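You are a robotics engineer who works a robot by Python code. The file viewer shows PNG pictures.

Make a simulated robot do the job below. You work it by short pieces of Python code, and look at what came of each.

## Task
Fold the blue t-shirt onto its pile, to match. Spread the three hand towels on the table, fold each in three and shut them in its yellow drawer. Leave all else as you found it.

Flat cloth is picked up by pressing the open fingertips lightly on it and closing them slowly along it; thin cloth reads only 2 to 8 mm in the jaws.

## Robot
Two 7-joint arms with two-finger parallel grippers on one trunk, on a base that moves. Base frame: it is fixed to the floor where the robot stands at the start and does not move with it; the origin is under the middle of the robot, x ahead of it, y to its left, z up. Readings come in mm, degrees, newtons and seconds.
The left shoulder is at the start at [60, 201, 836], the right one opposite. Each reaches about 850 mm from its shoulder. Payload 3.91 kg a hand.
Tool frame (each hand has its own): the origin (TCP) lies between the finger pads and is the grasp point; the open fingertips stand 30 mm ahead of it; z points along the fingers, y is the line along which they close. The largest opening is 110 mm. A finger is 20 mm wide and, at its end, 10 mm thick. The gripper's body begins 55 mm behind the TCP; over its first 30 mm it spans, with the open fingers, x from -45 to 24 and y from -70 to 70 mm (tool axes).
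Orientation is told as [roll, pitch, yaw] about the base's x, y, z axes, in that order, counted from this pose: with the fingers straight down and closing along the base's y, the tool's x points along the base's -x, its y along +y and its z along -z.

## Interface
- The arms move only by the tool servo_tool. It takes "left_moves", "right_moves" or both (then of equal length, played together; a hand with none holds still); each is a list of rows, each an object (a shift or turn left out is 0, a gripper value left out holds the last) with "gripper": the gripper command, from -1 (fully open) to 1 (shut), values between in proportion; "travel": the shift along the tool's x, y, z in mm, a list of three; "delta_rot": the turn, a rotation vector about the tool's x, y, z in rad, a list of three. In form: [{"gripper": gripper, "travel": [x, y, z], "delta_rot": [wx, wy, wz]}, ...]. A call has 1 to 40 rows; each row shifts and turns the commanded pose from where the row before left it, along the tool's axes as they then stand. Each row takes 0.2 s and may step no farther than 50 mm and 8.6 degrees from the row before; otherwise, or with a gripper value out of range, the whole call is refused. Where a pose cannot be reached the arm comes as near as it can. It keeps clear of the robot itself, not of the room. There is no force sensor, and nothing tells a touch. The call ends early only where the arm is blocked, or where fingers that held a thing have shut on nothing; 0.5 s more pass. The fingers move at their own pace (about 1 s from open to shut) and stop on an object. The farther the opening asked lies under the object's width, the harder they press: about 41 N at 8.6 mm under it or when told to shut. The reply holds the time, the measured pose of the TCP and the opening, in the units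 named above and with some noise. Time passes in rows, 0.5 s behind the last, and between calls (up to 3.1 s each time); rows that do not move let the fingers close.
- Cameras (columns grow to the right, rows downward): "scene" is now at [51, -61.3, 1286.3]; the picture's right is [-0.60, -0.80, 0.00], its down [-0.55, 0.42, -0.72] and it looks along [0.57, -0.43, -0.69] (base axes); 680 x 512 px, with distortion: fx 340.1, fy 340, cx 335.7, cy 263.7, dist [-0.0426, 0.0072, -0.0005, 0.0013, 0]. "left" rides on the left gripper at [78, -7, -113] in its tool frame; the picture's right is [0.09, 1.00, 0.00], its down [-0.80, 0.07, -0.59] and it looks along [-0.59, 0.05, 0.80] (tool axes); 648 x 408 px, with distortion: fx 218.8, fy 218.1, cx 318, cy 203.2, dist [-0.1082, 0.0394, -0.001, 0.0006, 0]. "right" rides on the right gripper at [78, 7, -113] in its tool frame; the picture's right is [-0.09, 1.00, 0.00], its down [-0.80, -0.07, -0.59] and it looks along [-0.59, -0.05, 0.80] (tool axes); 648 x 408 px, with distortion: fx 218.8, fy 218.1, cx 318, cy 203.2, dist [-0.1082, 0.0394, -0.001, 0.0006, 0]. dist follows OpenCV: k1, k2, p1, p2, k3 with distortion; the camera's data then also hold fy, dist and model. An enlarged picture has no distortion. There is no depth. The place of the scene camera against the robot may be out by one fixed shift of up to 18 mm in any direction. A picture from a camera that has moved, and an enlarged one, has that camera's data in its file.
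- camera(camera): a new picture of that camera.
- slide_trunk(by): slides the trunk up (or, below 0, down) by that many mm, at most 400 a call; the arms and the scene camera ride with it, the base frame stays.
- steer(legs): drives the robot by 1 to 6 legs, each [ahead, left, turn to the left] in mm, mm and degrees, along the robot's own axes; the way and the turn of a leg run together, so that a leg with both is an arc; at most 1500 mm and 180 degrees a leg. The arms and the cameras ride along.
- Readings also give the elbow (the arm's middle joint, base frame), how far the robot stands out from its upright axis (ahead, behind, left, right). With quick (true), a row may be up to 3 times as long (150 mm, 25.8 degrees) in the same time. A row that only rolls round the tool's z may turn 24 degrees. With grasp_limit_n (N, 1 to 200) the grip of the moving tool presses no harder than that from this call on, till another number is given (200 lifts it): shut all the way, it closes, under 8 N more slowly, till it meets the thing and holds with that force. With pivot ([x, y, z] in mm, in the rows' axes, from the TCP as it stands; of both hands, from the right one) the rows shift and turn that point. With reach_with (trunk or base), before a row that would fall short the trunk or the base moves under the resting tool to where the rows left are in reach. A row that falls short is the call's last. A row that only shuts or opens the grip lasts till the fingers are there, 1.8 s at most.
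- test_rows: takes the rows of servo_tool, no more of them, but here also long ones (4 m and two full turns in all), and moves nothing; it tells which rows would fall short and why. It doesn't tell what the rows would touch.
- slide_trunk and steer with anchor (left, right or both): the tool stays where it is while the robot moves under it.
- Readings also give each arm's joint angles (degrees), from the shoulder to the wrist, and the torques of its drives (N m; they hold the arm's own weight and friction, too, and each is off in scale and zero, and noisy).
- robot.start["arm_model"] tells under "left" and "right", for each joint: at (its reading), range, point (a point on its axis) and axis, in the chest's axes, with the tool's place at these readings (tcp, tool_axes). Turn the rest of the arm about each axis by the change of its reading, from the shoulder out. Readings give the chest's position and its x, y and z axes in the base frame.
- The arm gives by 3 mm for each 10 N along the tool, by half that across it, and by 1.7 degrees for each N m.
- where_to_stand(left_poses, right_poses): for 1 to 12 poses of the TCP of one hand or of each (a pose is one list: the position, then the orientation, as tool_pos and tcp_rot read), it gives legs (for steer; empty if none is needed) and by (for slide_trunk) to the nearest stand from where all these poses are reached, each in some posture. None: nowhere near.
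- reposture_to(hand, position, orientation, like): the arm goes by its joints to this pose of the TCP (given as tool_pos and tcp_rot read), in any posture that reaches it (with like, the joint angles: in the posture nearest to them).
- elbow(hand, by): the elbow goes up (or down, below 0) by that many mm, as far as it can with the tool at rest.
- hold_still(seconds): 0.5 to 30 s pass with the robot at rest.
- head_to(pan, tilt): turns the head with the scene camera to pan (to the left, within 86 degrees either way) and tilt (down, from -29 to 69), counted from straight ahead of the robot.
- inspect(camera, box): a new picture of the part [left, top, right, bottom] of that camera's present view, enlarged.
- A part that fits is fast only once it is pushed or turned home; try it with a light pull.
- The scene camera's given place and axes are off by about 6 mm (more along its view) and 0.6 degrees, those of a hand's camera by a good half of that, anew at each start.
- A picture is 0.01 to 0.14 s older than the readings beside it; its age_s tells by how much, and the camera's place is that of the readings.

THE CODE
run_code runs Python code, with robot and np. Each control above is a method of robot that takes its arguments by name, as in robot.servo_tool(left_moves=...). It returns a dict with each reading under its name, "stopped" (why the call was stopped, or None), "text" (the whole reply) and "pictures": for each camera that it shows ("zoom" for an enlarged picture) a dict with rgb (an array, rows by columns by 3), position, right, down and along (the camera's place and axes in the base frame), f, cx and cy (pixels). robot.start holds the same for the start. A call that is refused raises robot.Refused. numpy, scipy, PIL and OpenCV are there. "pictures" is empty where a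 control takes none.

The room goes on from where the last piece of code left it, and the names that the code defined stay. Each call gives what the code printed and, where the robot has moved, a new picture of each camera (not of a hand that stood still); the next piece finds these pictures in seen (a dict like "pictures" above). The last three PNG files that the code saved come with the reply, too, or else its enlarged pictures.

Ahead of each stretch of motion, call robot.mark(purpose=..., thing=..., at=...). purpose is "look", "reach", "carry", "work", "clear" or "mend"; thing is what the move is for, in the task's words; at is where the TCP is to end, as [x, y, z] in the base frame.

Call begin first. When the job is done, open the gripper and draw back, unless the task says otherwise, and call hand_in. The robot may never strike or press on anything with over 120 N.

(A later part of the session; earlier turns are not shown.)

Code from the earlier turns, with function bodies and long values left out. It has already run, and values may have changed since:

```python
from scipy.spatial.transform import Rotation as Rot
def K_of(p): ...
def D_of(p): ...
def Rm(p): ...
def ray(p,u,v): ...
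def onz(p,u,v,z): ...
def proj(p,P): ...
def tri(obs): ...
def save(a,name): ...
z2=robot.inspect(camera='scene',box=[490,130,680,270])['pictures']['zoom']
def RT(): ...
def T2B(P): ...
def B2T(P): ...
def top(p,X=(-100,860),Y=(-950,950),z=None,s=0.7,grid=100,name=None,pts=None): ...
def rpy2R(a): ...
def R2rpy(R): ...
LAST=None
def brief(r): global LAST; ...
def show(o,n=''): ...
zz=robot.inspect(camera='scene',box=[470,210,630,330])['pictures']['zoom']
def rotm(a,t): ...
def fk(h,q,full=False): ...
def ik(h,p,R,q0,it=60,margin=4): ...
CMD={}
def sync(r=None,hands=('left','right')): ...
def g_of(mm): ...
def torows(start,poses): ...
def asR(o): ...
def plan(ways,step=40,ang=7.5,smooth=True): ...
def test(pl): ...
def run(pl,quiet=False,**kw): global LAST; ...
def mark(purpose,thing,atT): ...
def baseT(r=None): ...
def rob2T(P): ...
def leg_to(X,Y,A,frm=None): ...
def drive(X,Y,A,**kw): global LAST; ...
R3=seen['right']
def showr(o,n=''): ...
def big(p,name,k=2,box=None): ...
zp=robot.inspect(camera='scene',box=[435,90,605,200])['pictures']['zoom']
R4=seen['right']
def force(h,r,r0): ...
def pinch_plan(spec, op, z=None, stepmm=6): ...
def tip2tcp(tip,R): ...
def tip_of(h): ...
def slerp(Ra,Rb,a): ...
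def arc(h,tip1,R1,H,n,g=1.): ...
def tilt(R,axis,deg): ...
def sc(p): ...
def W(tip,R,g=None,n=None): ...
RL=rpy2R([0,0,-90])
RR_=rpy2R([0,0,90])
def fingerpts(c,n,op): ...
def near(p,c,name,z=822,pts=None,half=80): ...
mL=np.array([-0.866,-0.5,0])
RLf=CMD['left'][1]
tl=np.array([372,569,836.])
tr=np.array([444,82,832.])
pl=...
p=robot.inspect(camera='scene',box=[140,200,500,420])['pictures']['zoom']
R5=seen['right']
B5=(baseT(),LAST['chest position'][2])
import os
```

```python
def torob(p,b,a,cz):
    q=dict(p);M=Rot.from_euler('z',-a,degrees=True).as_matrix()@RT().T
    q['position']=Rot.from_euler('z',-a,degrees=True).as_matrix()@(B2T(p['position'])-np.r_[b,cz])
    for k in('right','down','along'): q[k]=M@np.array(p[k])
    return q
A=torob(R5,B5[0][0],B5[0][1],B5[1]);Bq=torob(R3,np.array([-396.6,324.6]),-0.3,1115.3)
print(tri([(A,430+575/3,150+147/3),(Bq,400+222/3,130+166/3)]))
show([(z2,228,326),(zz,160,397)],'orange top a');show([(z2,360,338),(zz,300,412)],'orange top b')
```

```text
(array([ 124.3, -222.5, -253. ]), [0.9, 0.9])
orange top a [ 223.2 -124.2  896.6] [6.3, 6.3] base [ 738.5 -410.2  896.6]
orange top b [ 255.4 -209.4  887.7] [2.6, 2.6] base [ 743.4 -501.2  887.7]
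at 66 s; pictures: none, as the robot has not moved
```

```python
def segd(a,b,c,d):
    t=np.linspace(0,1,12)[:,None];P=a+(b-a)*t;Q=c+(d-c)*t
    return np.min(np.linalg.norm(P[:,None]-Q[None],axis=2))
def caps(h,q):
    p,R,ps,ax=fk(h,q,True);f=lambda v:p+R@np.array(v,float)
    return [(ps[1],ps[3],58),(ps[3],ps[5],48),(ps[5],f([0,0,-120]),45),(f([-10,-45,-85]),f([-10,45,-85]),38),(f([40,0,-125]),f([85,0,-120]),22),(f([0,0,-50]),f([0,0,25]),18)]
def clear(ql,qr):
    return min(segd(a,b,c,d)-r-s for a,b,r in caps('left',ql) for c,d,s in caps('right',qr))
def sim(seq,q0=None,cz=1143.6,every=1,verbose=True):
    """seq: list of (base(X,Y,A), {hand:(tcp,R)})"""
    q=dict(q0) if q0 else {h:np.array(LAST[h+'_joint angles']) for h in('left','right')}
    prev=None;worst=[0,1e9]
    for i,(b,ps) in enumerate(seq):
        M=Rot.from_euler('z',-b[2],degrees=True).as_matrix();es={}
        for h,(p,R) in ps.items():
            pt=M@(np.array(p)-[b[0],b[1],cz]);Rt=M@R
            p0,R0_=fk(h,q[h]);n=int(max(np.linalg.norm(pt-p0)/40,Rot.from_matrix(R0_.T@Rt).magnitude()/0.15))+1
            for k in range(1,n+1): q[h],es[h]=ik(h,p0+(pt-p0)*k/n,slerp(R0_,Rt,k/n),q[h],it=25)
        c=clear(q['left'],q['right']);worst=[max(worst[0],max(es.values())),min(worst[1],c)]
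        if verbose and i%every==0: print(i,{h:(round(e,1),q[h].round().astype(int).tolist()) for h,e in es.items()},'clear',round(c))
    return q,worst
def PT(tip,R): R=asR(R);return (tip2tcp(tip,R),R)
Y0=rpy2R([0,0,0]);Y180=rpy2R([0,0,180])
def fw(R,deg,az):  # lean the fingers toward azimuth az (table frame)
    a=np.radians(az);return tilt(R,[np.sin(a),-np.cos(a),0],deg)
b1=(-120,55,45);b2=(-105,365,45)
seq=[(b1,{'left':PT([275,90,900],Y0),'right':PT([476,85,900],rpy2R([0,0,170]))}),
(b1,{'left':PT([275,90,825],Y0),'right':PT([476,85,825],Y180)}),
(b1,{'left':PT([280,245,970],fw(Y0,10,0)),'right':PT([485,240,970],fw(Y180,15,20))}),
(b1,{'left':PT([287,400,1120],fw(Y0,25,0)),'right':PT([492,395,1120],fw(Y180,30,20))}),
(b2,{'left':PT([287,400,1120],fw(Y0,25,0)),'right':PT([492,395,1120],fw(Y180,30,20))}),
(b2,{'left':PT([292,550,980],fw(Y0,10,0)),'right':PT([498,545,980],fw(Y180,15,20))}),
(b2,{'left':PT([298,700,845],Y0),'right':PT([505,700,845],Y180)}),
(b2,{'left':PT([298,750,845],Y0),'right':PT([505,750,845],Y180)})]
qq,w=sim(seq)
```

```text
0 {'left': (np.float64(0.0), [-69, 74, -15, 74, 6, 50, 13]), 'right': (np.float64(0.0), [31, 37, 7, 97, -33, 43, -127])} clear 58
1 {'left': (np.float64(0.0), [-67, 83, -14, 72, 7, 43, 12]), 'right': (np.float64(0.0), [33, 47, 6, 95, -39, 35, -133])} clear 56
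2 {'left': (np.float64(0.0), [-57, 56, -18, 89, 2, 40, -2]), 'right': (np.float64(0.0), [9, 37, 5, 92, -43, 42, -113])} clear 83
3 {'left': (np.float64(0.0), [-42, 36, -18, 85, 1, 45, -20]), 'right': (np.float64(0.0), [-10, 42, 5, 67, -48, 57, -105])} clear 75
4 {'left': (np.float64(0.0), [-82, 44, -22, 90, -3, 44, 21]), 'right': (np.float64(0.0), [14, 0, -2, 112, -37, 36, -132])} clear 66
5 {'left': (np.float64(0.0), [-57, 55, -17, 89, 0, 41, 0]), 'right': (np.float64(0.0), [7, 35, 2, 92, -39, 41, -116])} clear 82
6 {'left': (np.float64(0.0), [-34, 74, -17, 71, -2, 46, -15]), 'right': (np.float64(0.2), [4, 77, 8, 39, -30, 66, -124])} clear 82
7 {'left': (np.float64(0.0), [-29, 74, -17, 66, -3, 49, -20]), 'right': (np.float64(0.2), [-1, 93, 9, 7, -29, 81, -130])} clear 65
at 66 s; pictures: none, as the robot has not moved
```

```python
def pre(b,P,R):
    """pose to take now so that after driving to b the tool is at P,R"""
    c,a=baseT();M=Rot.from_euler('z',a-b[2],degrees=True).as_matrix()
    return M@(np.array(P,float)-[b[0],b[1],0])+np.r_[c,0],M@asR(R)
pL,RLp=pre(b1,[275,90,975],Y0);pR,RRp=pre(b1,[476,85,975],Y180)
print(pL,pR)
pl=plan({'left':[([370,420,965],slerp(CMD['left'][1],RLp,.3),g_of(34)),(pL,RLp,None)],'right':[([430,50,965],slerp(CMD['right'][1],RRp,.4),g_of(34)),(pR,RRp,None)]},step=38)
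test(pl)
mark('reach','blue t-shirt',pL)
r=run(pl)
S6=seen_=robot.camera(camera='scene')['pictures']['scene']
p=robot.inspect(camera='scene',box=[120,220,300,420])['pictures']['zoom']
top(sc(p),X=(200,600),Y=(450,850),z=824,s=1.6,grid=50,name='b.png')
```

```text
[336.   83.4 975. ] [476.4 -60.6 975. ]
left 13 left hand would fall short: row 12, 13 (row 12: the arm would meet the other arm; short by 40.0 mm and 1.0 degrees; no clear posture reaches the last pose from here; it does with the base 71.0 mm ahead and 71.0 to the left; with reach_with the robot looks for a place from which the rows are in reach)
right 13 every row is in reach
left T [335.1  83.8 975.4] rpyT [ -0.2   0.1 -44.3] open 33.6 q [-68.7, 68.4, -12.3, 75.2, 3.0, 54.8, 15.2] elbT [ 204.8  305.6 1361. ]
right T [476.5 -60.3 975.4] rpyT [ -0.1   0.2 135.7] open 34.1 q [29.2, 30.1, 6.5, 97.5, -29.8, 47.8, -139.6] elbT [ 242.8  -42.2 1390. ]
base T [ 29.  334.2] 0.7 out [520.0, 290.0, 290.0, 480.0] chest z 1143.8 t 69.0 stopped None
err {'left': array([-0.9,  0.4,  0.4]), 'right': array([0.1, 0.3, 0.4])}
at 69 s; pictures: scene, right, left, b.png
```

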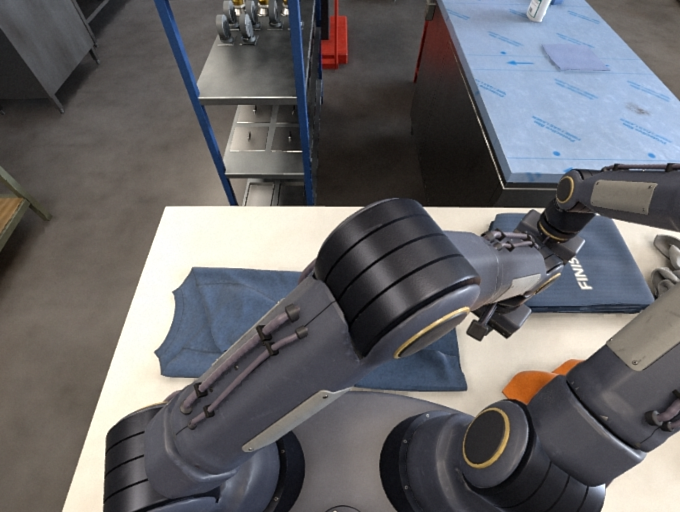

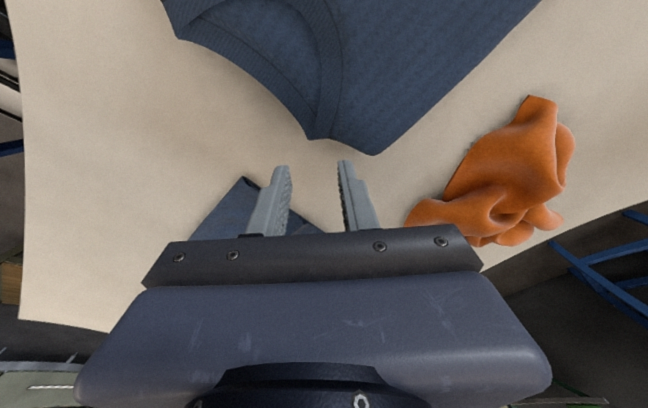

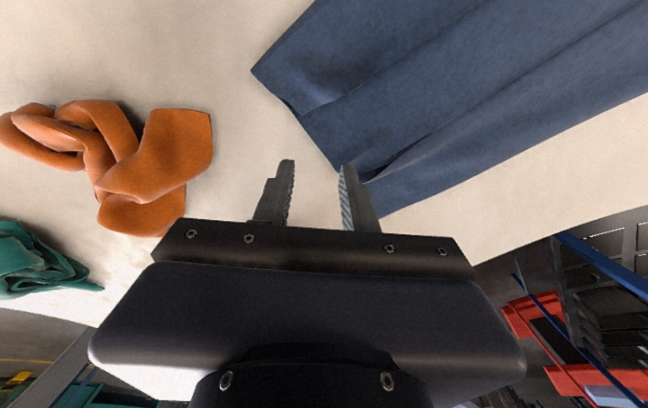

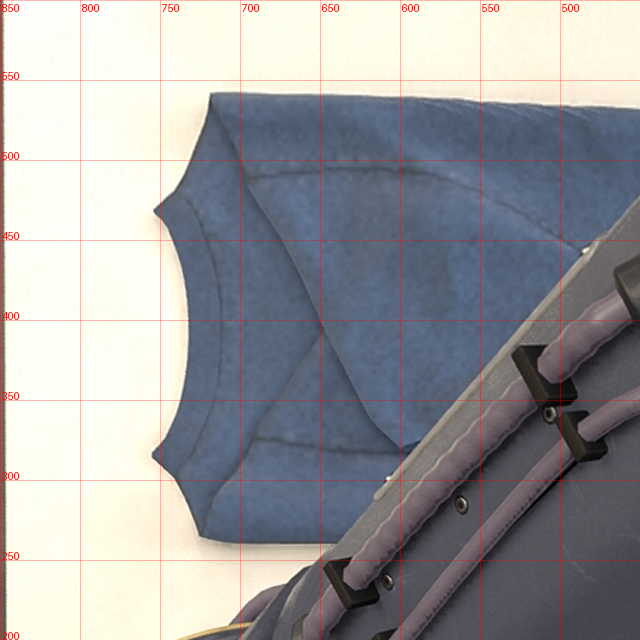

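```python
def test(pl,**kw):
    args={}
    for h in pl:
        ps=pl[h]
        if len(ps)>40: ps=[ps[int(i)] for i in np.linspace(0,len(ps)-1,40).round()]
        args[h+'_moves']=torows(CMD[h],ps)
    t=robot.test_rows(**args,**kw)['text'];print('rows',len(next(iter(pl.values()))),t[:900]);return 'every row is in reach' in t and 'short' not in t
def go(pl,**kw):
    if not test(pl): raise RuntimeError('not in reach')
    return run(pl,**kw)
Rp=seen['right'];PILE_R=Rp
mark('reach','blue t-shirt',[275,90,975])
drive(*b1)
r=go(plan({'left':[([275,92,875],Y0,None)],'right':[([476,86,875],Y180,None)]},step=30))
L=robot.camera(camera='left')['pictures']['left'];R=robot.camera(camera='right')['pictures']['right']
nY=np.array([0,1.,0]);OP=34
near(L,[275,92],'a.png',z=826,pts=fingerpts(np.array([275,92,0]),nY,OP));near(R,[476,86],'b.png',z=826,pts=fingerpts(np.array([476,86,0]),nY,OP))
```

```text
left T [281.3  89.3 975.3] rpyT [-0.3 -0.  -0.2] open 33.6 q [-68.5, 68.3, -12.3, 75.3, 3.0, 54.6, 15.1] elbT [  32.5  157.6 1362. ]
right T [482.9  83.9 974.9] rpyT [  0.    0.2 179.8] open 34.1 q [29.1, 30.2, 6.5, 97.5, -29.8, 47.8, -139.4] elbT [ 301.9  -66.5 1390. ]
base T [-112.5   55.8] 45.0 out [520.0, 290.0, 290.0, 480.0] chest z 1143.8 t 71.5 stopped None
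rows 4 every row is in reach
left T [275.3  91.7 875.5] rpyT [-0.2  0.  -0.2] open 33.6 q [-66.3, 78.8, -11.2, 76.5, 2.9, 42.8, 14.9] elbT [  67.8  148.8 1310. ]
right T [475.3  86.2 874.9] rpyT [  0.   -0.1 179.9] open 34.1 q [29.5, 42.8, 2.3, 98.1, -35.4, 34.6, -134.4] elbT [ 348.1  -40.3 1338. ]
base T [-112.4   55.7] 45.0 out [510.0, 290.0, 290.0, 480.0] chest z 1143.8 t 73.4 stopped None
err {'left': array([ 0.3, -0.3,  0.5]), 'right': array([-0.7,  0.2, -0.1])}
at 73 s; pictures: scene, right, left, a.png, b.png
```

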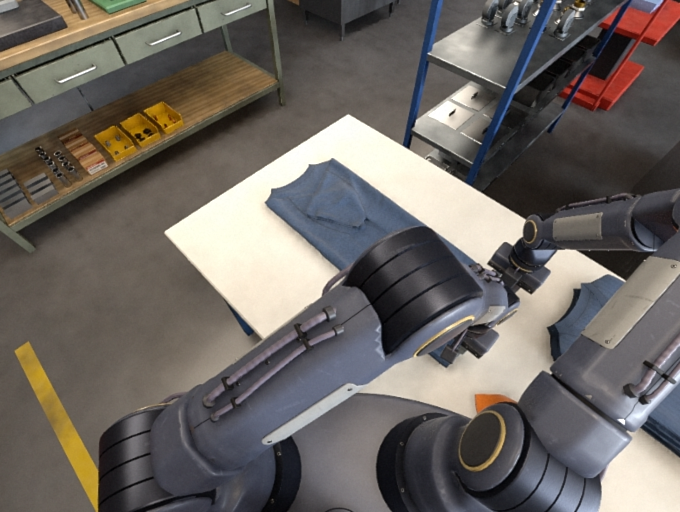

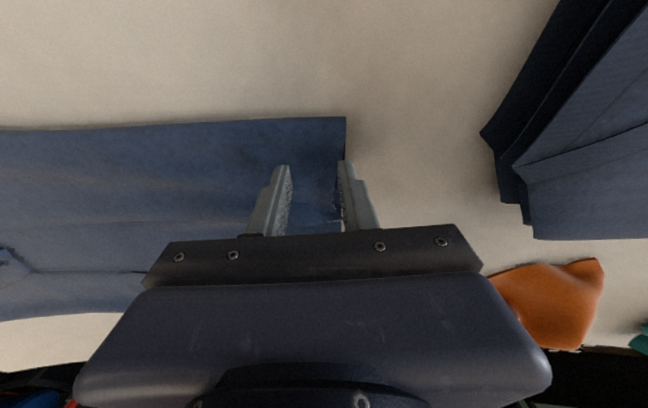

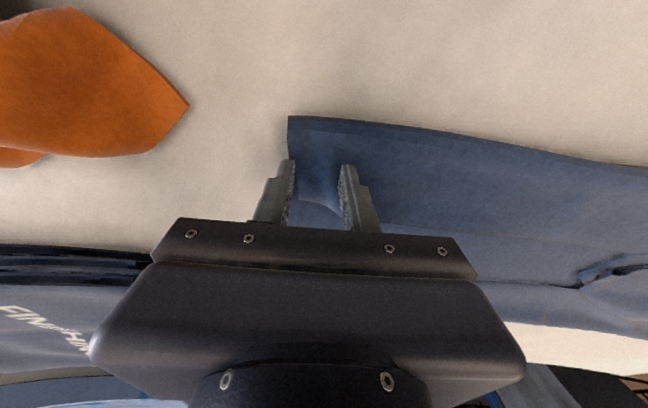

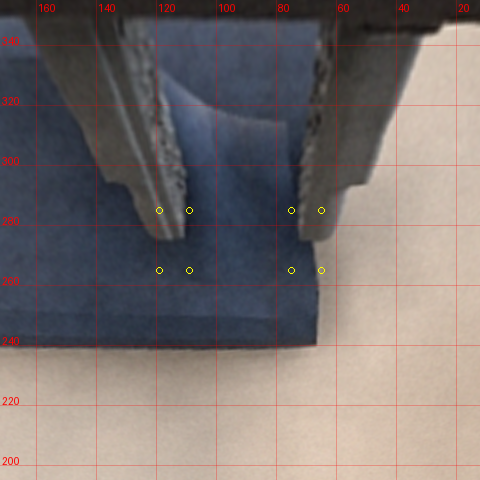

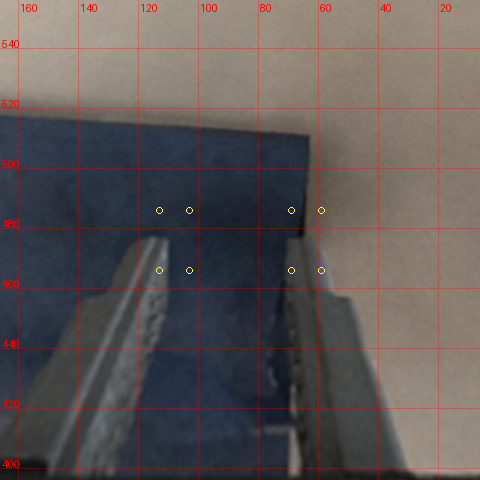

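```python
cL=np.array([270,94,0.]);cR=np.array([480,90,0.])
r=run(plan({'left':[(cL+[0,0,851.8],None,None,4)],'right':[(cR+[0,0,851.8],None,None,4)]}))
mark('work','blue t-shirt',cL+nY*14+[0,0,853])
r=run(pinch_plan({'left':nY*14,'right':nY*14},OP,851.8))
a=robot.inspect(camera='left',box=[250,90,390,200]);a=robot.inspect(camera='right',box=[250,90,390,200])
```

```text
left T [270.8  93.4 854.6] rpyT [-0.3 -0.2 -0.2] open 33.6 q [-65.7, 80.9, -11.0, 77.0, 2.9, 39.8, 14.7] elbT [  73.5  147.5 1299. ]
right T [479.4  89.6 854.8] rpyT [  0.    0.  179.9] open 34.1 q [29.6, 46.3, 1.7, 95.9, -36.1, 33.1, -133.9] elbT [ 358.4  -32.8 1322. ]
base T [-112.5   55.6] 45.0 out [520.0, 290.0, 290.0, 480.0] chest z 1144.1 t 74.7 stopped None
err {'left': array([ 0.8, -0.6,  2.8]), 'right': array([-0.6, -0.4,  3. ])}
left T [271.2 107.1 854.6] rpyT [-0.  -0.1 -0.1] open 6.0 q [-64.5, 80.4, -11.4, 77.8, 2.4, 39.6, 13.8] elbT [  75.2  155.4 1300. ]
right T [479.6 103.1 854.8] rpyT [  0.2   0.2 179.9] open 6.7 q [27.6, 47.2, 1.4, 95.0, -36.3, 33.7, -132.1] elbT [ 359.5  -23.  1321. ]
base T [-112.4   55.7] 45.0 out [530.0, 290.0, 290.0, 470.0] chest z 1143.9 t 76.3 stopped None
err {'left': array([ 1.2, -0.9,  2.8]), 'right': array([-0.4, -0.9,  3. ])}
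at 76 s; pictures: scene, right, left, 105_zoom.png, 106_zoom.png
```

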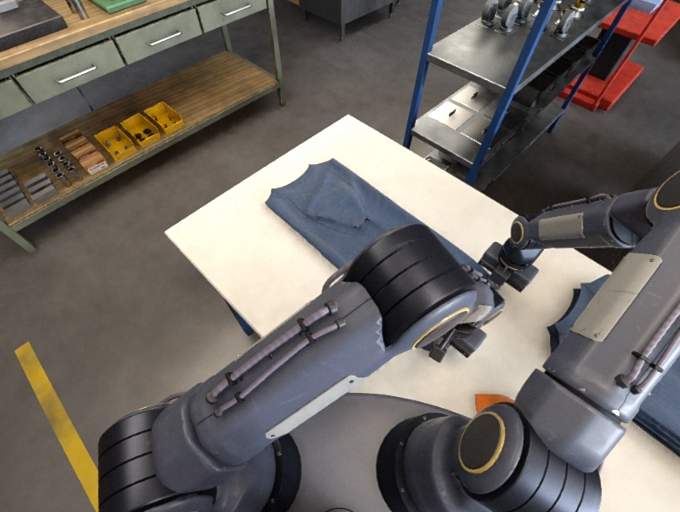

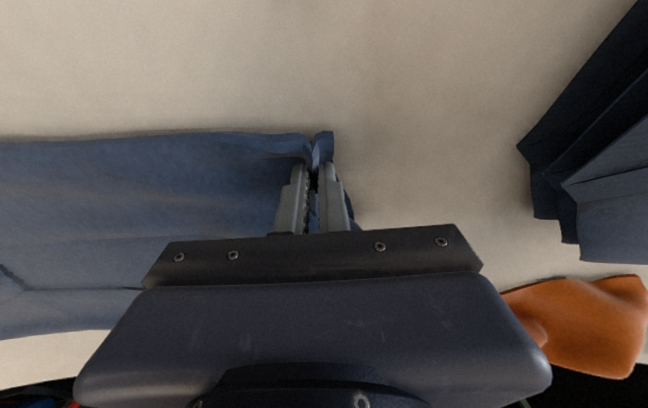

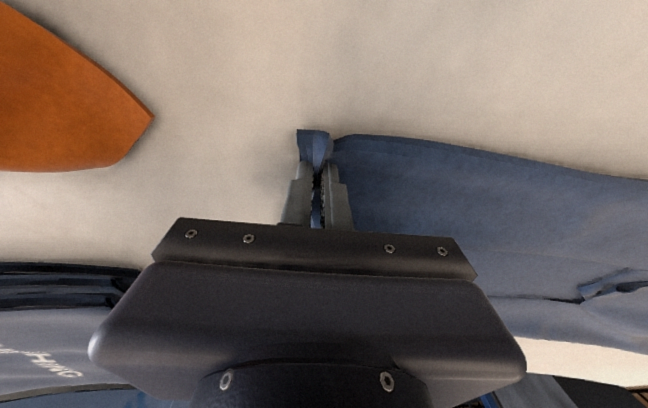

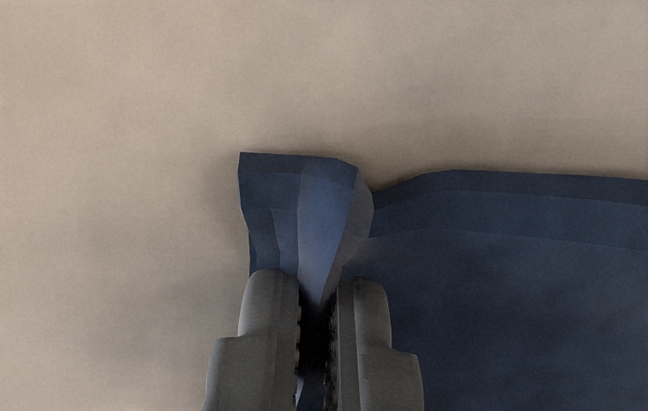

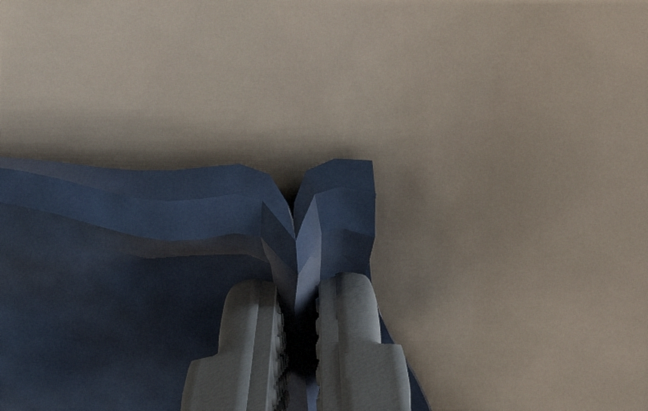

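```python
AL=fw(Y0,12,10);AR=fw(Y180,22,30)
pl=plan({'left':[W([272,135,856],Y0),W([278,255,960],slerp(Y0,AL,.5)),W([283,392,1090],AL)],
         'right':[W([482,130,856],Y180),W([488,249,960],slerp(Y180,AR,.5)),W([493,386,1090],AR)]},step=28)
mark('work','blue t-shirt',pl['left'][-1][0])
r=go(pl)
```

```text
rows 15 every row is in reach
left T [ 276.6  390.8 1119.8] rpyT [  2.3 -11.6  -0.4] open 5.8 q [-43.7, 42.4, -18.4, 79.8, -4.9, 57.3, -14.0] elbT [ -51.2  312.5 1433. ]
right T [ 481.9  380.9 1118.7] rpyT [-11.6  19.1 178.1] open 6.5 q [-6.6, 42.3, 5.8, 67.6, -38.6, 57.3, -111.2] elbT [ 275.1   70.9 1388. ]
base T [-112.4   55.7] 45.0 out [680.0, 290.0, 300.0, 330.0] chest z 1144.0 t 80.3 stopped None
err {'left': array([-0.2, -0.1,  0.5]), 'right': array([-1.3,  0.5,  0.9])}
at 80 s; pictures: scene, right, left
```

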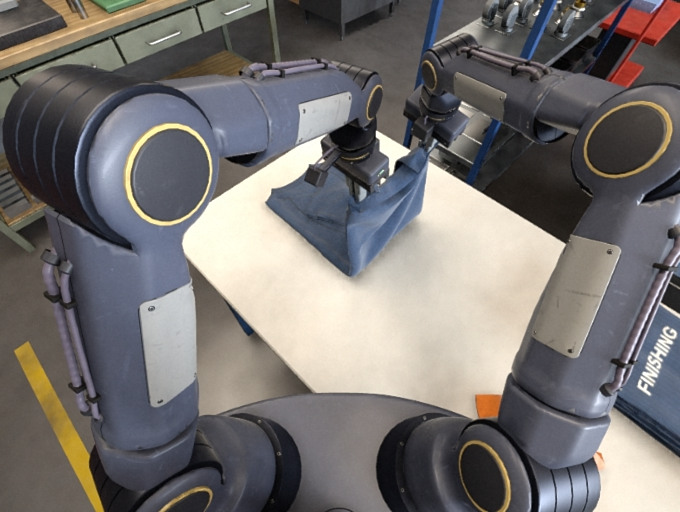

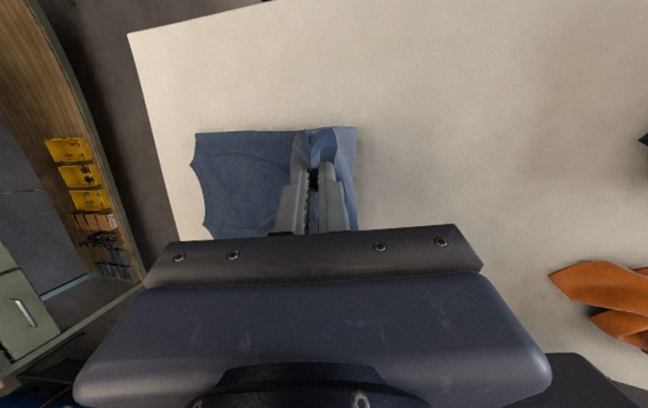

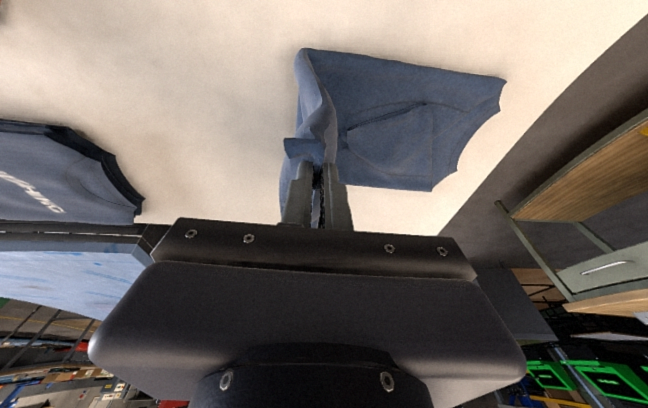

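```python
keep={h:[CMD[h][0].copy(),CMD[h][1].copy()] for h in CMD}
drive(-100,360,45,anchor='both')
print({h:CMD[h][0]-keep[h][0] for h in CMD})
top(seen['left'] if False else robot.camera(camera='left')['pictures']['left'],X=(200,600),Y=(300,850),z=824,s=1.5,grid=50,name='a.png')
pl=plan({'left':[W([288,470,1035],fw(Y0,9,10)),W([293,590,930],fw(Y0,4,10)),W([296,665,862],Y0)],
         'right':[W([498,463,1035],fw(Y180,17,30)),W([503,583,930],fw(Y180,8,30)),W([506,658,862],Y180)]},step=26)
mark('work','blue t-shirt',pl['left'][-1][0])
r=go(pl)
```

```text
left T [ 279.   384.9 1119.6] rpyT [  2.3 -11.6  -0.4] open 5.8 q [-76.9, 49.8, -15.6, 81.1, -3.0, 58.3, 20.9] elbT [ -40.7  467.9 1435. ]
right T [ 484.9  374.8 1118.6] rpyT [-11.6  18.9 178. ] open 6.5 q [21.4, 3.8, 1.6, 109.2, -24.1, 39.6, -144.0] elbT [ 189.5  182.2 1458. ]
base T [-95.9 354.8] 44.6 out [460.0, 290.0, 290.0, 470.0] chest z 1143.7 t 88.0 stopped None
{'left': array([ 2.2, -6. ,  0.3]), 'right': array([ 1.7, -5.6,  0.8])}
rows 15 every row is in reach
left T [295.9 665.9 892. ] rpyT [ 0.1 -0.2  0. ] open 5.8 q [-36.2, 68.8, -14.1, 77.9, -6.2, 43.8, -10.1] elbT [  78.3  625.3 1322. ]
right T [505.7 658.5 892. ] rpyT [  0.    0.2 180. ] open 6.5 q [4.5, 68.3, 5.5, 53.9, -29.5, 60.2, -122.4] elbT [ 355.9  428.  1253. ]
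base T [-96.  354.6] 44.6 out [720.0, 290.0, 300.0, 340.0] chest z 1143.7 t 92.1 stopped None
err {'left': array([-0.1,  0.9, -0. ]), 'right': array([-0.3,  0.5,  0. ])}
at 92 s; pictures: scene, right, left, a.png
```

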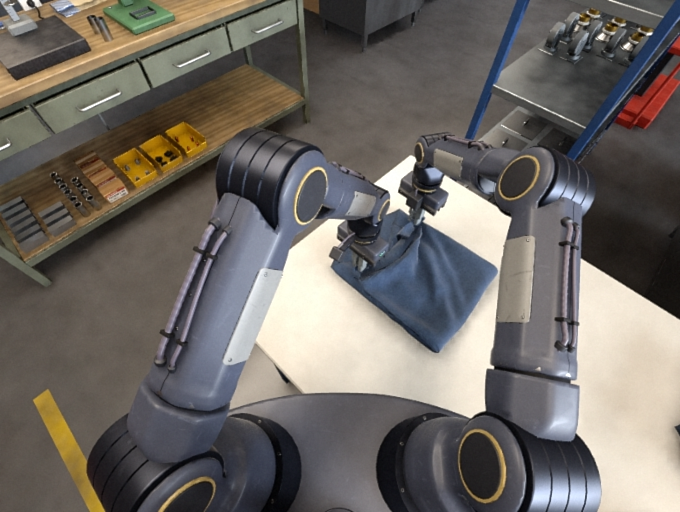

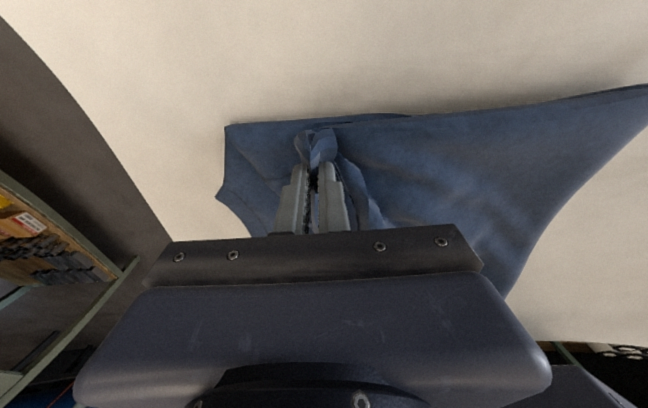

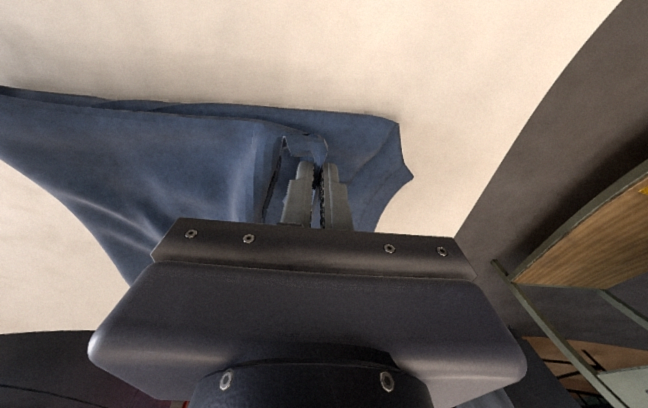

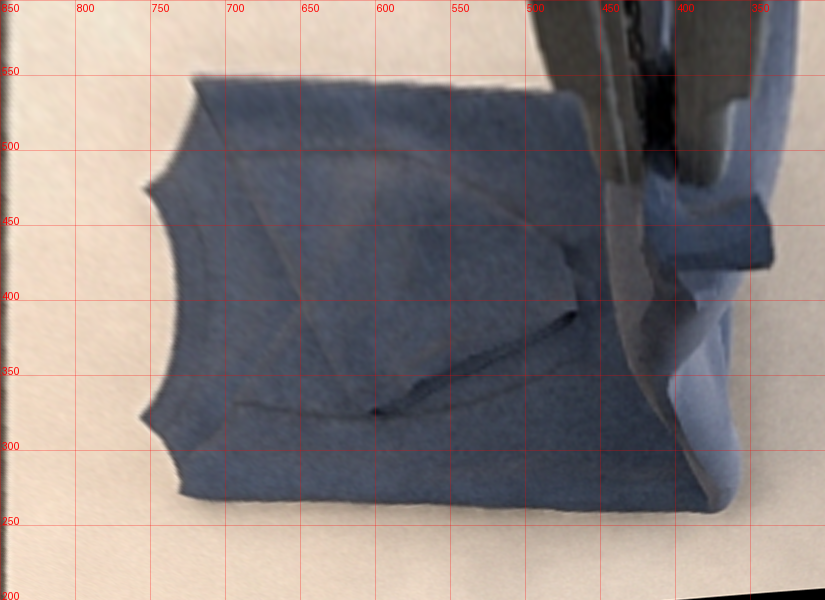

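```python
p=robot.inspect(camera='scene',box=[310,180,520,370])['pictures']['zoom']
top(sc(p),X=(200,620),Y=(320,820),z=828,s=1.6,grid=50,name='a.png')
top(seen['left'],X=(220,400),Y=(400,800),z=826,s=2,grid=20,name='b.png')
top(seen['right'],X=(420,600),Y=(400,800),z=826,s=2,grid=20,name='c.png')
```

```text
at 92 s; pictures: a.png, b.png, c.png
```

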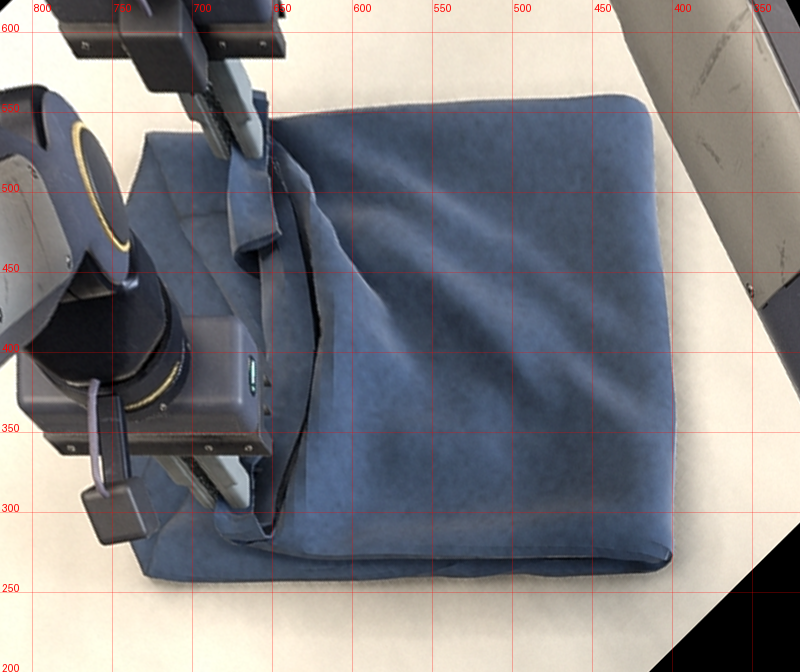

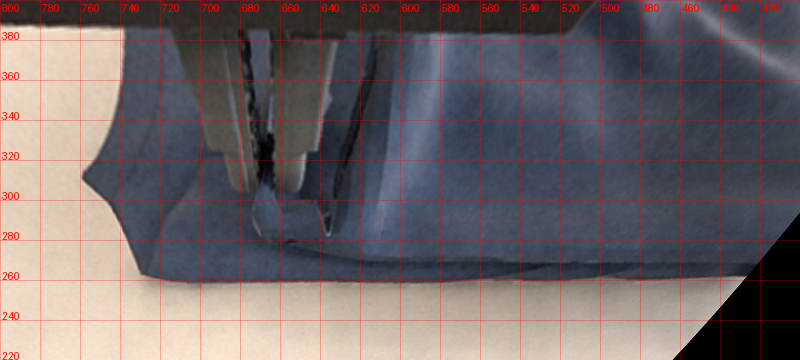

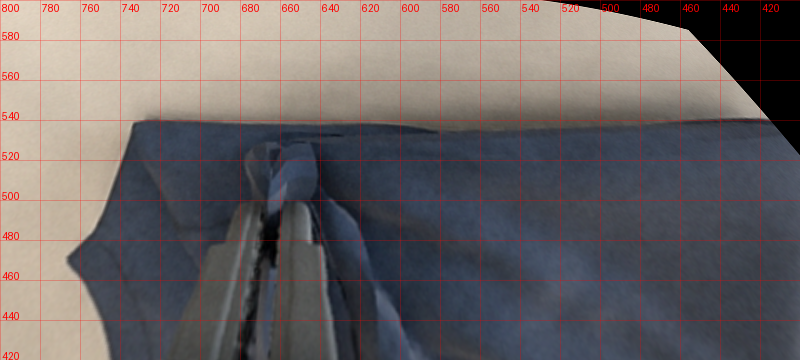

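```python
tl=np.array([293,686,841.]);tr=np.array([504,686,841.])
pl=plan({'left':[W(tl,Y0,None,3),W(tl+[0,11,0],Y0,g_of(28),4),W(tl+[0,56,-2],Y0,None,7),W(tl+[0,56,30],Y0,g_of(44),3)],
         'right':[W(tr,Y180,None,3),W(tr+[0,11,0],Y180,g_of(28),4),W(tr+[0,56,-2],fw(Y180,4,45),None,7),W(tr+[0,56,30],fw(Y180,4,45),g_of(44),3)]},step=22)
mark('clear','blue t-shirt',pl['left'][-1][0])
r=go(pl)
p=robot.inspect(camera='scene',box=[310,170,520,370])['pictures']['zoom']
top(sc(p),X=(200,620),Y=(320,820),z=828,s=1.6,grid=50,name='a.png');save(p['rgb'],'b.png')
```

```text
rows 17 every row is in reach
left T [293.3 743.7 901.9] rpyT [-0.1  0.1 -0.1] open 43.7 q [-27.6, 67.9, -13.8, 71.3, -7.7, 49.1, -17.9] elbT [  66.3  669.7 1313. ]
right T [501.9 741.  900.9] rpyT [ -2.6   2.8 179.9] open 43.9 q [-1.9, 79.2, 6.3, 32.9, -28.9, 67.6, -121.9] elbT [ 331.   479.9 1207. ]
base T [-96.  354.6] 44.6 out [760.0, 290.0, 300.0, 290.0] chest z 1143.7 t 96.7 stopped None
err {'left': array([0.3, 1.7, 0.9]), 'right': array([-0.6,  0.5, -0. ])}
at 97 s; pictures: scene, right, left, a.png, b.png
```

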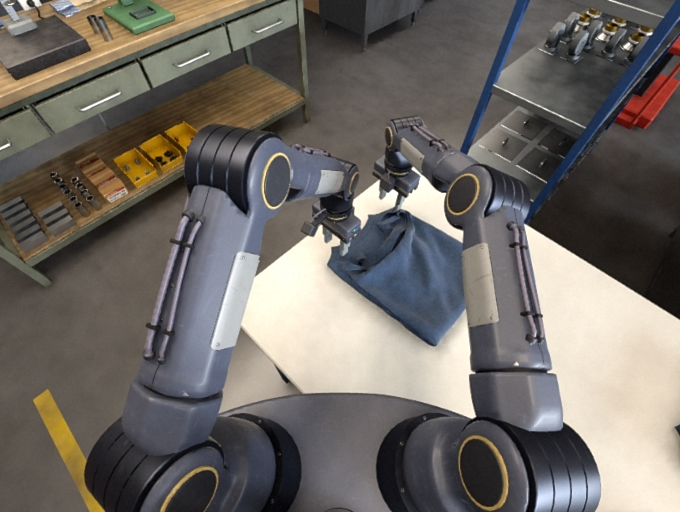

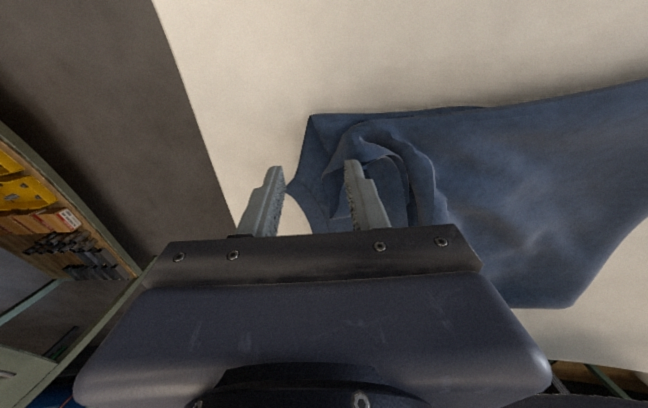

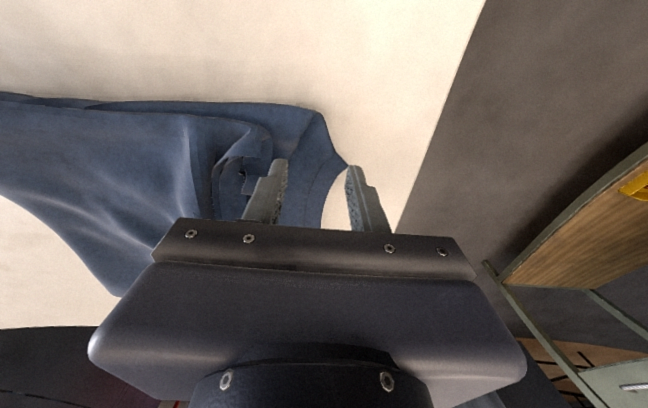

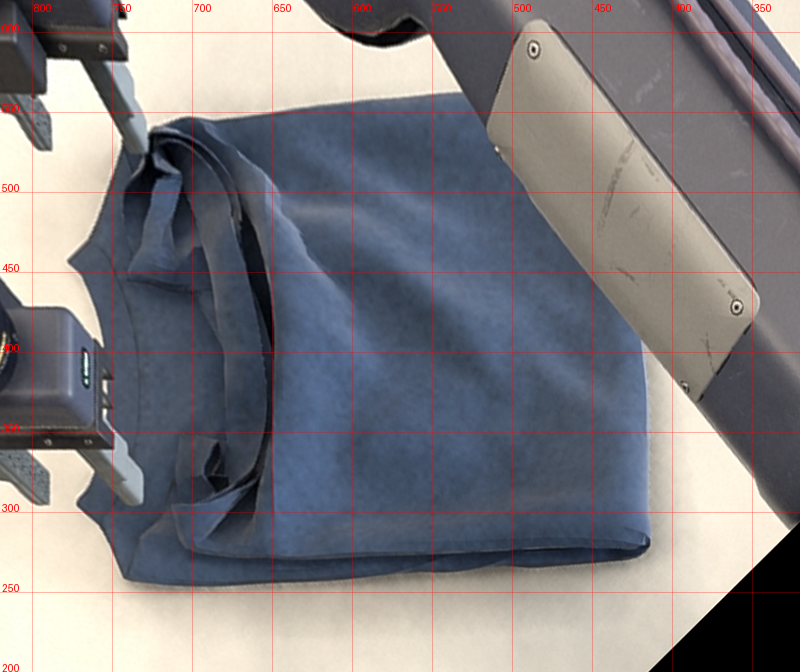

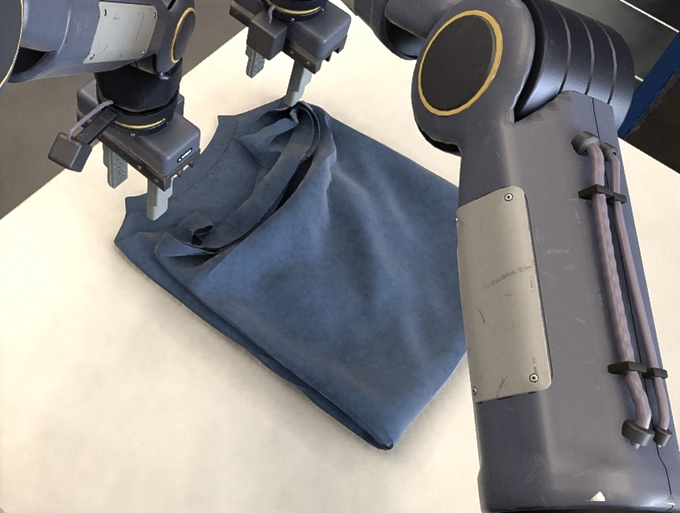

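```python
a=robot.inspect(camera='left',box=[160,90,360,240]);b=robot.inspect(camera='right',box=[280,90,480,240]);c=robot.inspect(camera='scene',box=[325,195,430,295])
```

```text
at 97 s; pictures: 121_zoom.png, 122_zoom.png, 123_zoom.png
```

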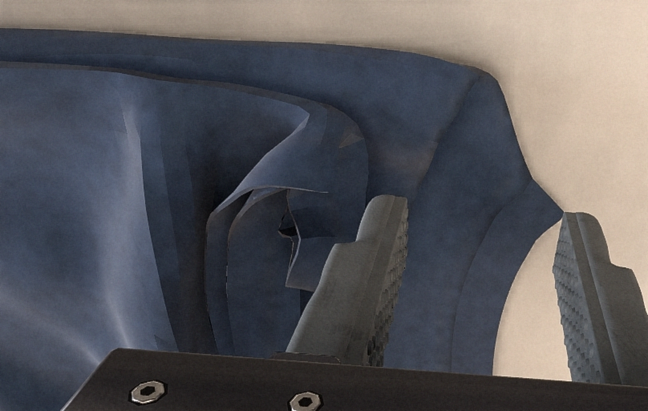

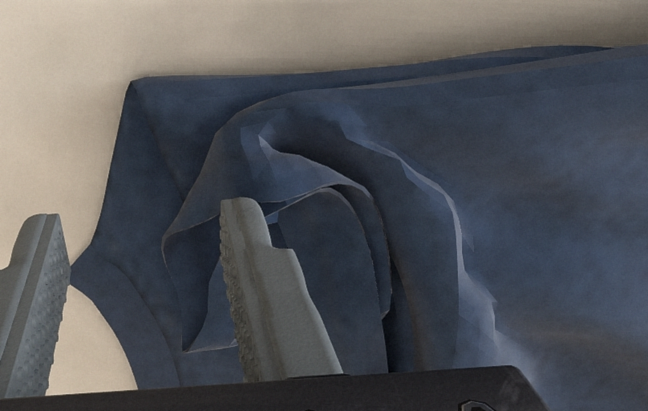

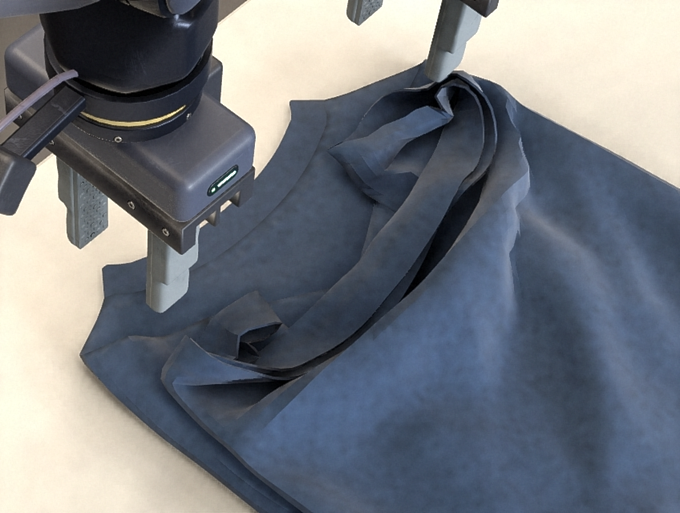

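```python
pl=plan({'left':[W([340,690,890],rpy2R([0,0,-45]),g_of(75)),W([392,606,885],RL,g_of(95)),W([392,600,831.5],RL,None,4)],
         'right':[W([470,590,900],rpy2R([0,0,135]),g_of(70)),W([410,468,880],RR_,g_of(95)),W([410,465,828],RR_,None,4)]},step=32)
mark('mend','blue t-shirt',pl['left'][-1][0])
r=go(pl)
```

```text
rows 17 every row is in reach
left T [393.  601.  862.9] rpyT [ -0.2   0.  -89.8] open 95.5 q [-32.9, 86.8, 5.3, 47.5, -25.5, 60.0, -85.1] elbT [ 122.2  622.4 1225. ]
right T [409.8 464.  859. ] rpyT [-0.3  0.  90. ] open 95.0 q [0.8, 48.7, -18.3, 106.5, -16.5, 22.2, -42.8] elbT [ 323.9  376.9 1354. ]
base T [-96.  354.6] 44.6 out [600.0, 290.0, 300.0, 350.0] chest z 1144.8 t 100.6 stopped None
err {'left': array([1. , 1. , 1.4]), 'right': array([-0.2, -1. ,  1. ])}
at 101 s; pictures: scene, right, left
```

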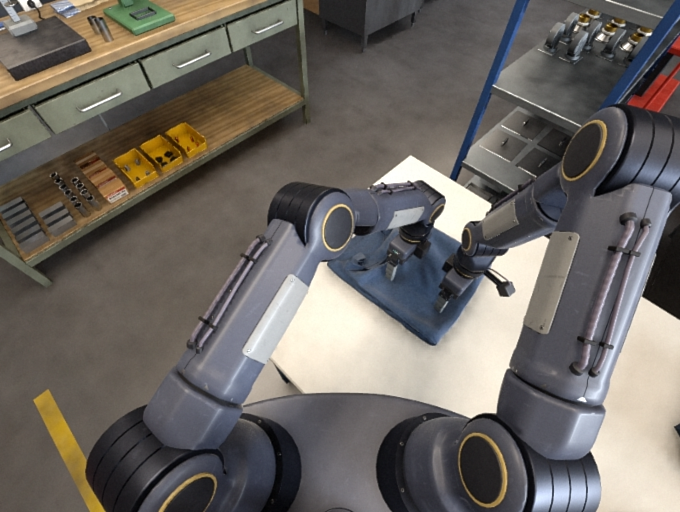

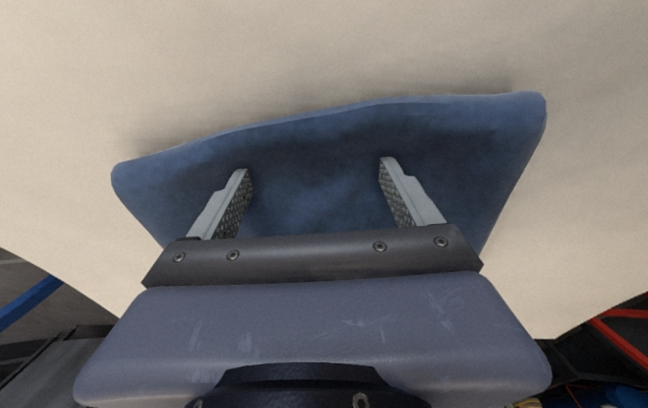

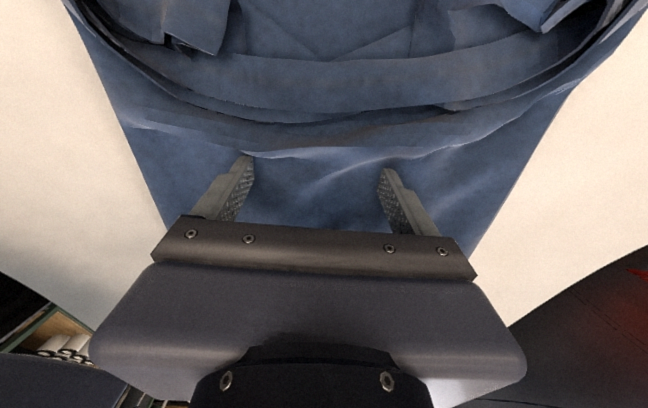

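```python
pl=plan({'left':[W([392,602,832.5],RL,None,2),W([392,700,831],RL,None,10)],'right':[W([410,465,825],RR_,None,2),W([410,465,825],RR_,None,10)]},smooth=False)
r=go(pl)
```

```text
rows 12 every row is in reach
left T [392.2 701.4 862. ] rpyT [  0.    0.1 -90.2] open 95.5 q [-24.0, 87.7, 5.2, 39.5, -26.3, 63.9, -96.4] elbT [ 110.5  669.1 1205. ]
right T [410.2 464.9 857.6] rpyT [-0.3  0.  90. ] open 95.0 q [0.8, 48.9, -18.2, 106.3, -16.5, 22.2, -42.7] elbT [ 324.8  377.2 1352. ]
base T [-96.  354.6] 44.6 out [660.0, 290.0, 290.0, 350.0] chest z 1144.6 t 103.7 stopped None
err {'left': array([0.2, 1.4, 1. ]), 'right': array([ 0.2, -0.1,  2.6])}
at 104 s; pictures: scene, left
```

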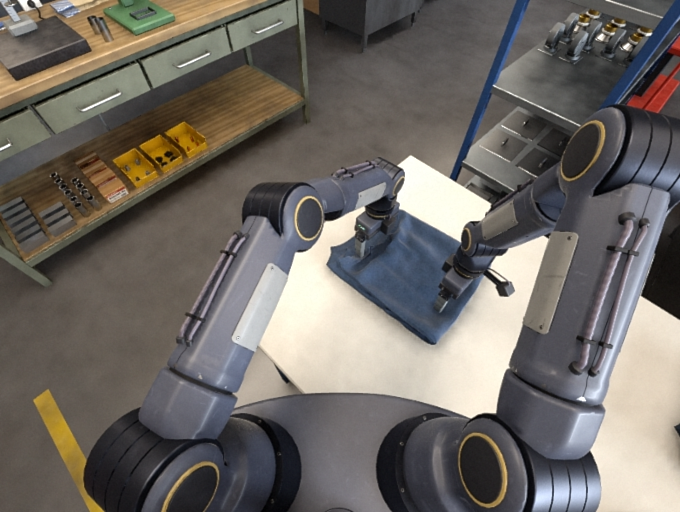

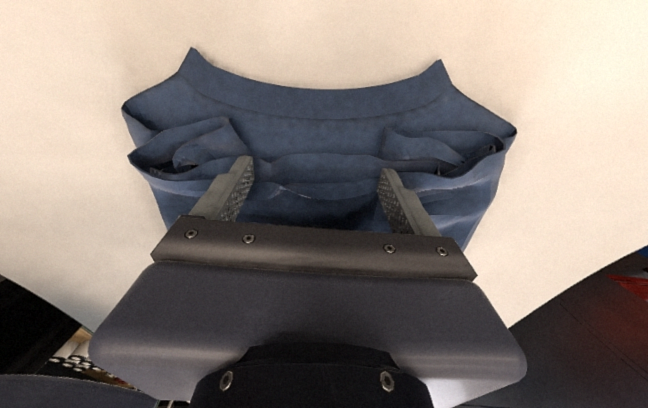

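```python
pl=plan({'left':[W([392,748,828],RL,None,6),W([390,750,870],RL,None,3)]},smooth=False)
r=go(pl)
a=robot.inspect(camera='left',box=[110,40,530,300]);c=robot.inspect(camera='scene',box=[315,190,455,310])
```

```text
rows 9 every row is in reach
left T [390.5 751.  901.4] rpyT [  0.1   0.2 -90.2] open 95.5 q [-21.0, 85.2, 5.6, 34.3, -26.0, 70.1, -102.1] elbT [ 100.4  687.9 1213. ]
right T [410.1 465.  857.6] rpyT [-0.4  0.  90. ] open 95.0 q [0.8, 48.9, -18.2, 106.3, -16.5, 22.2, -42.7] elbT [ 324.8  377.2 1352. ]
base T [-96.  354.6] 44.6 out [700.0, 290.0, 290.0, 350.0] chest z 1144.6 t 106.1 stopped None
err {'left': array([0.5, 1. , 1.4])}
at 106 s; pictures: scene, left, 132_zoom.png, 133_zoom.png
```

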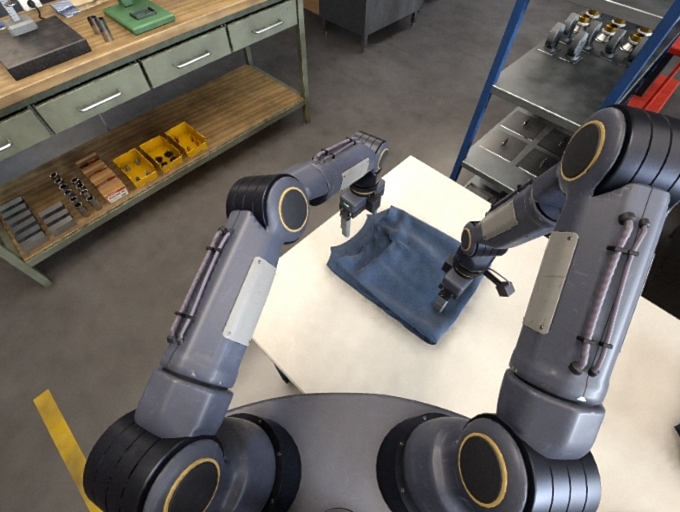

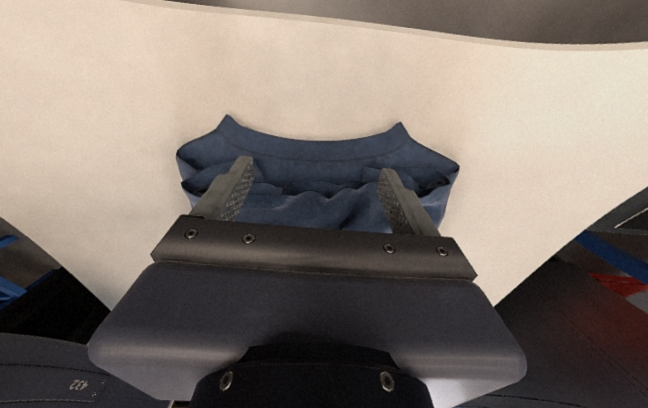

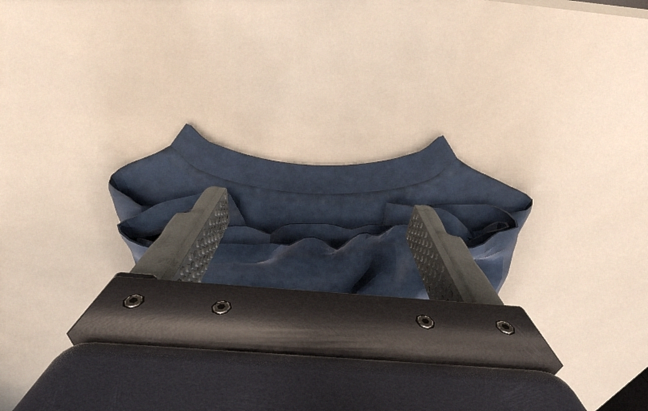

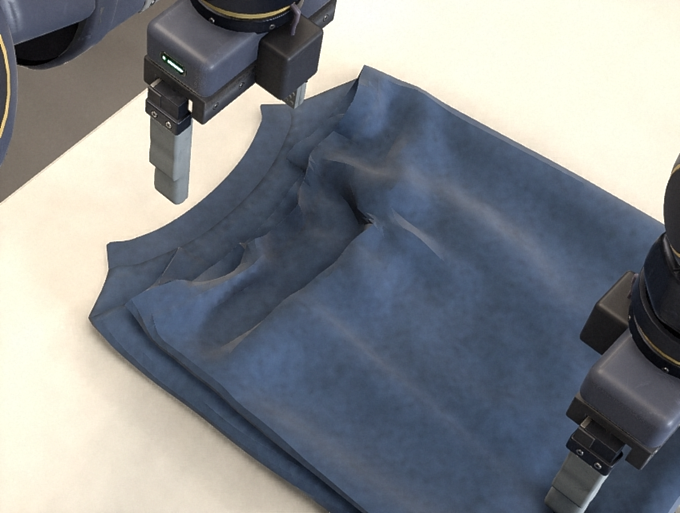

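```python
for q in[(110,180),(188,124),(443,136),(532,200)]: print('collar layer',B2T(onz(a['pictures']['zoom'],*q,826)))
for q in[(119,228),(515,222)]: print('hem',B2T(onz(a['pictures']['zoom'],*q,840)))
zc=c['pictures']['zoom'];za=a['pictures']['zoom']
show([(za,119,228),(sc(zc),130,302)],'hem near');show([(za,515,222),(sc(zc),363,66)],'hem far');show([(za,188,124),(sc(zc),107,243)],'neck near');show([(za,110,180),(sc(zc),89,319)],'shoulder near')
top(sc(zc),X=(220,600),Y=(560,820),z=832,s=2.2,grid=20,name='a.png')
# pile from the right hand's earlier picture
for q in[(309,139),(180,38),(374,155)]: print('pile',[B2T(onz(PILE_R,*q,z)) for z in(862,872)])
show([(PILE_R,309,139),(sc(zp),107,298)],'pile near neck');show([(PILE_R,180,38),(sc(zp),67,180)],'pile far neck');show([(PILE_R,374,155),(sc(zp),183,341)],'pile near shoulder')
```

```text
collar layer [256.4 739.  826. ]
collar layer [311.6 777.6 826. ]
collar layer [459.7 783.3 826. ]
collar layer [531.9 747.8 826. ]
hem [261.3 712.2 840. ]
hem [517.5 737.9 840. ]
hem near [271.3 721.3 854. ] [0.3, 0.3] base [1040.   381.2  854. ]
hem far [510.9 742.9 850.4] [1.1, 1.1] base [1275.   329.3  850.4]
neck near [308.7 776.8 820.3] [1.1, 1.1] base [1092.4  422.8  820.3]
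shoulder near [257.4 740.9 828.5] [0.9, 0.9] base [1032.7  404.   828.5]
pile [array([482.1, -52.2, 862. ]), array([484.1, -55.2, 872. ])]
pile [array([625.5, -50.9, 862. ]), array([621.2, -54. , 872. ])]
pile [array([415.9, -85.3, 862. ]), array([420.9, -86.9, 872. ])]
pile near neck [480.  -52.3 856.5] [2.0, 2.0] base [1005.1 -419.4  856.5]
pile far neck [627.2 -49.9 856.4] [0.9, 0.9] base [1146.1 -461.6  856.4]
pile near shoulder [417.4 -90.1 869. ] [4.2, 4.2] base [ 933.9 -436.4  869. ]
at 106 s; pictures: a.png
```

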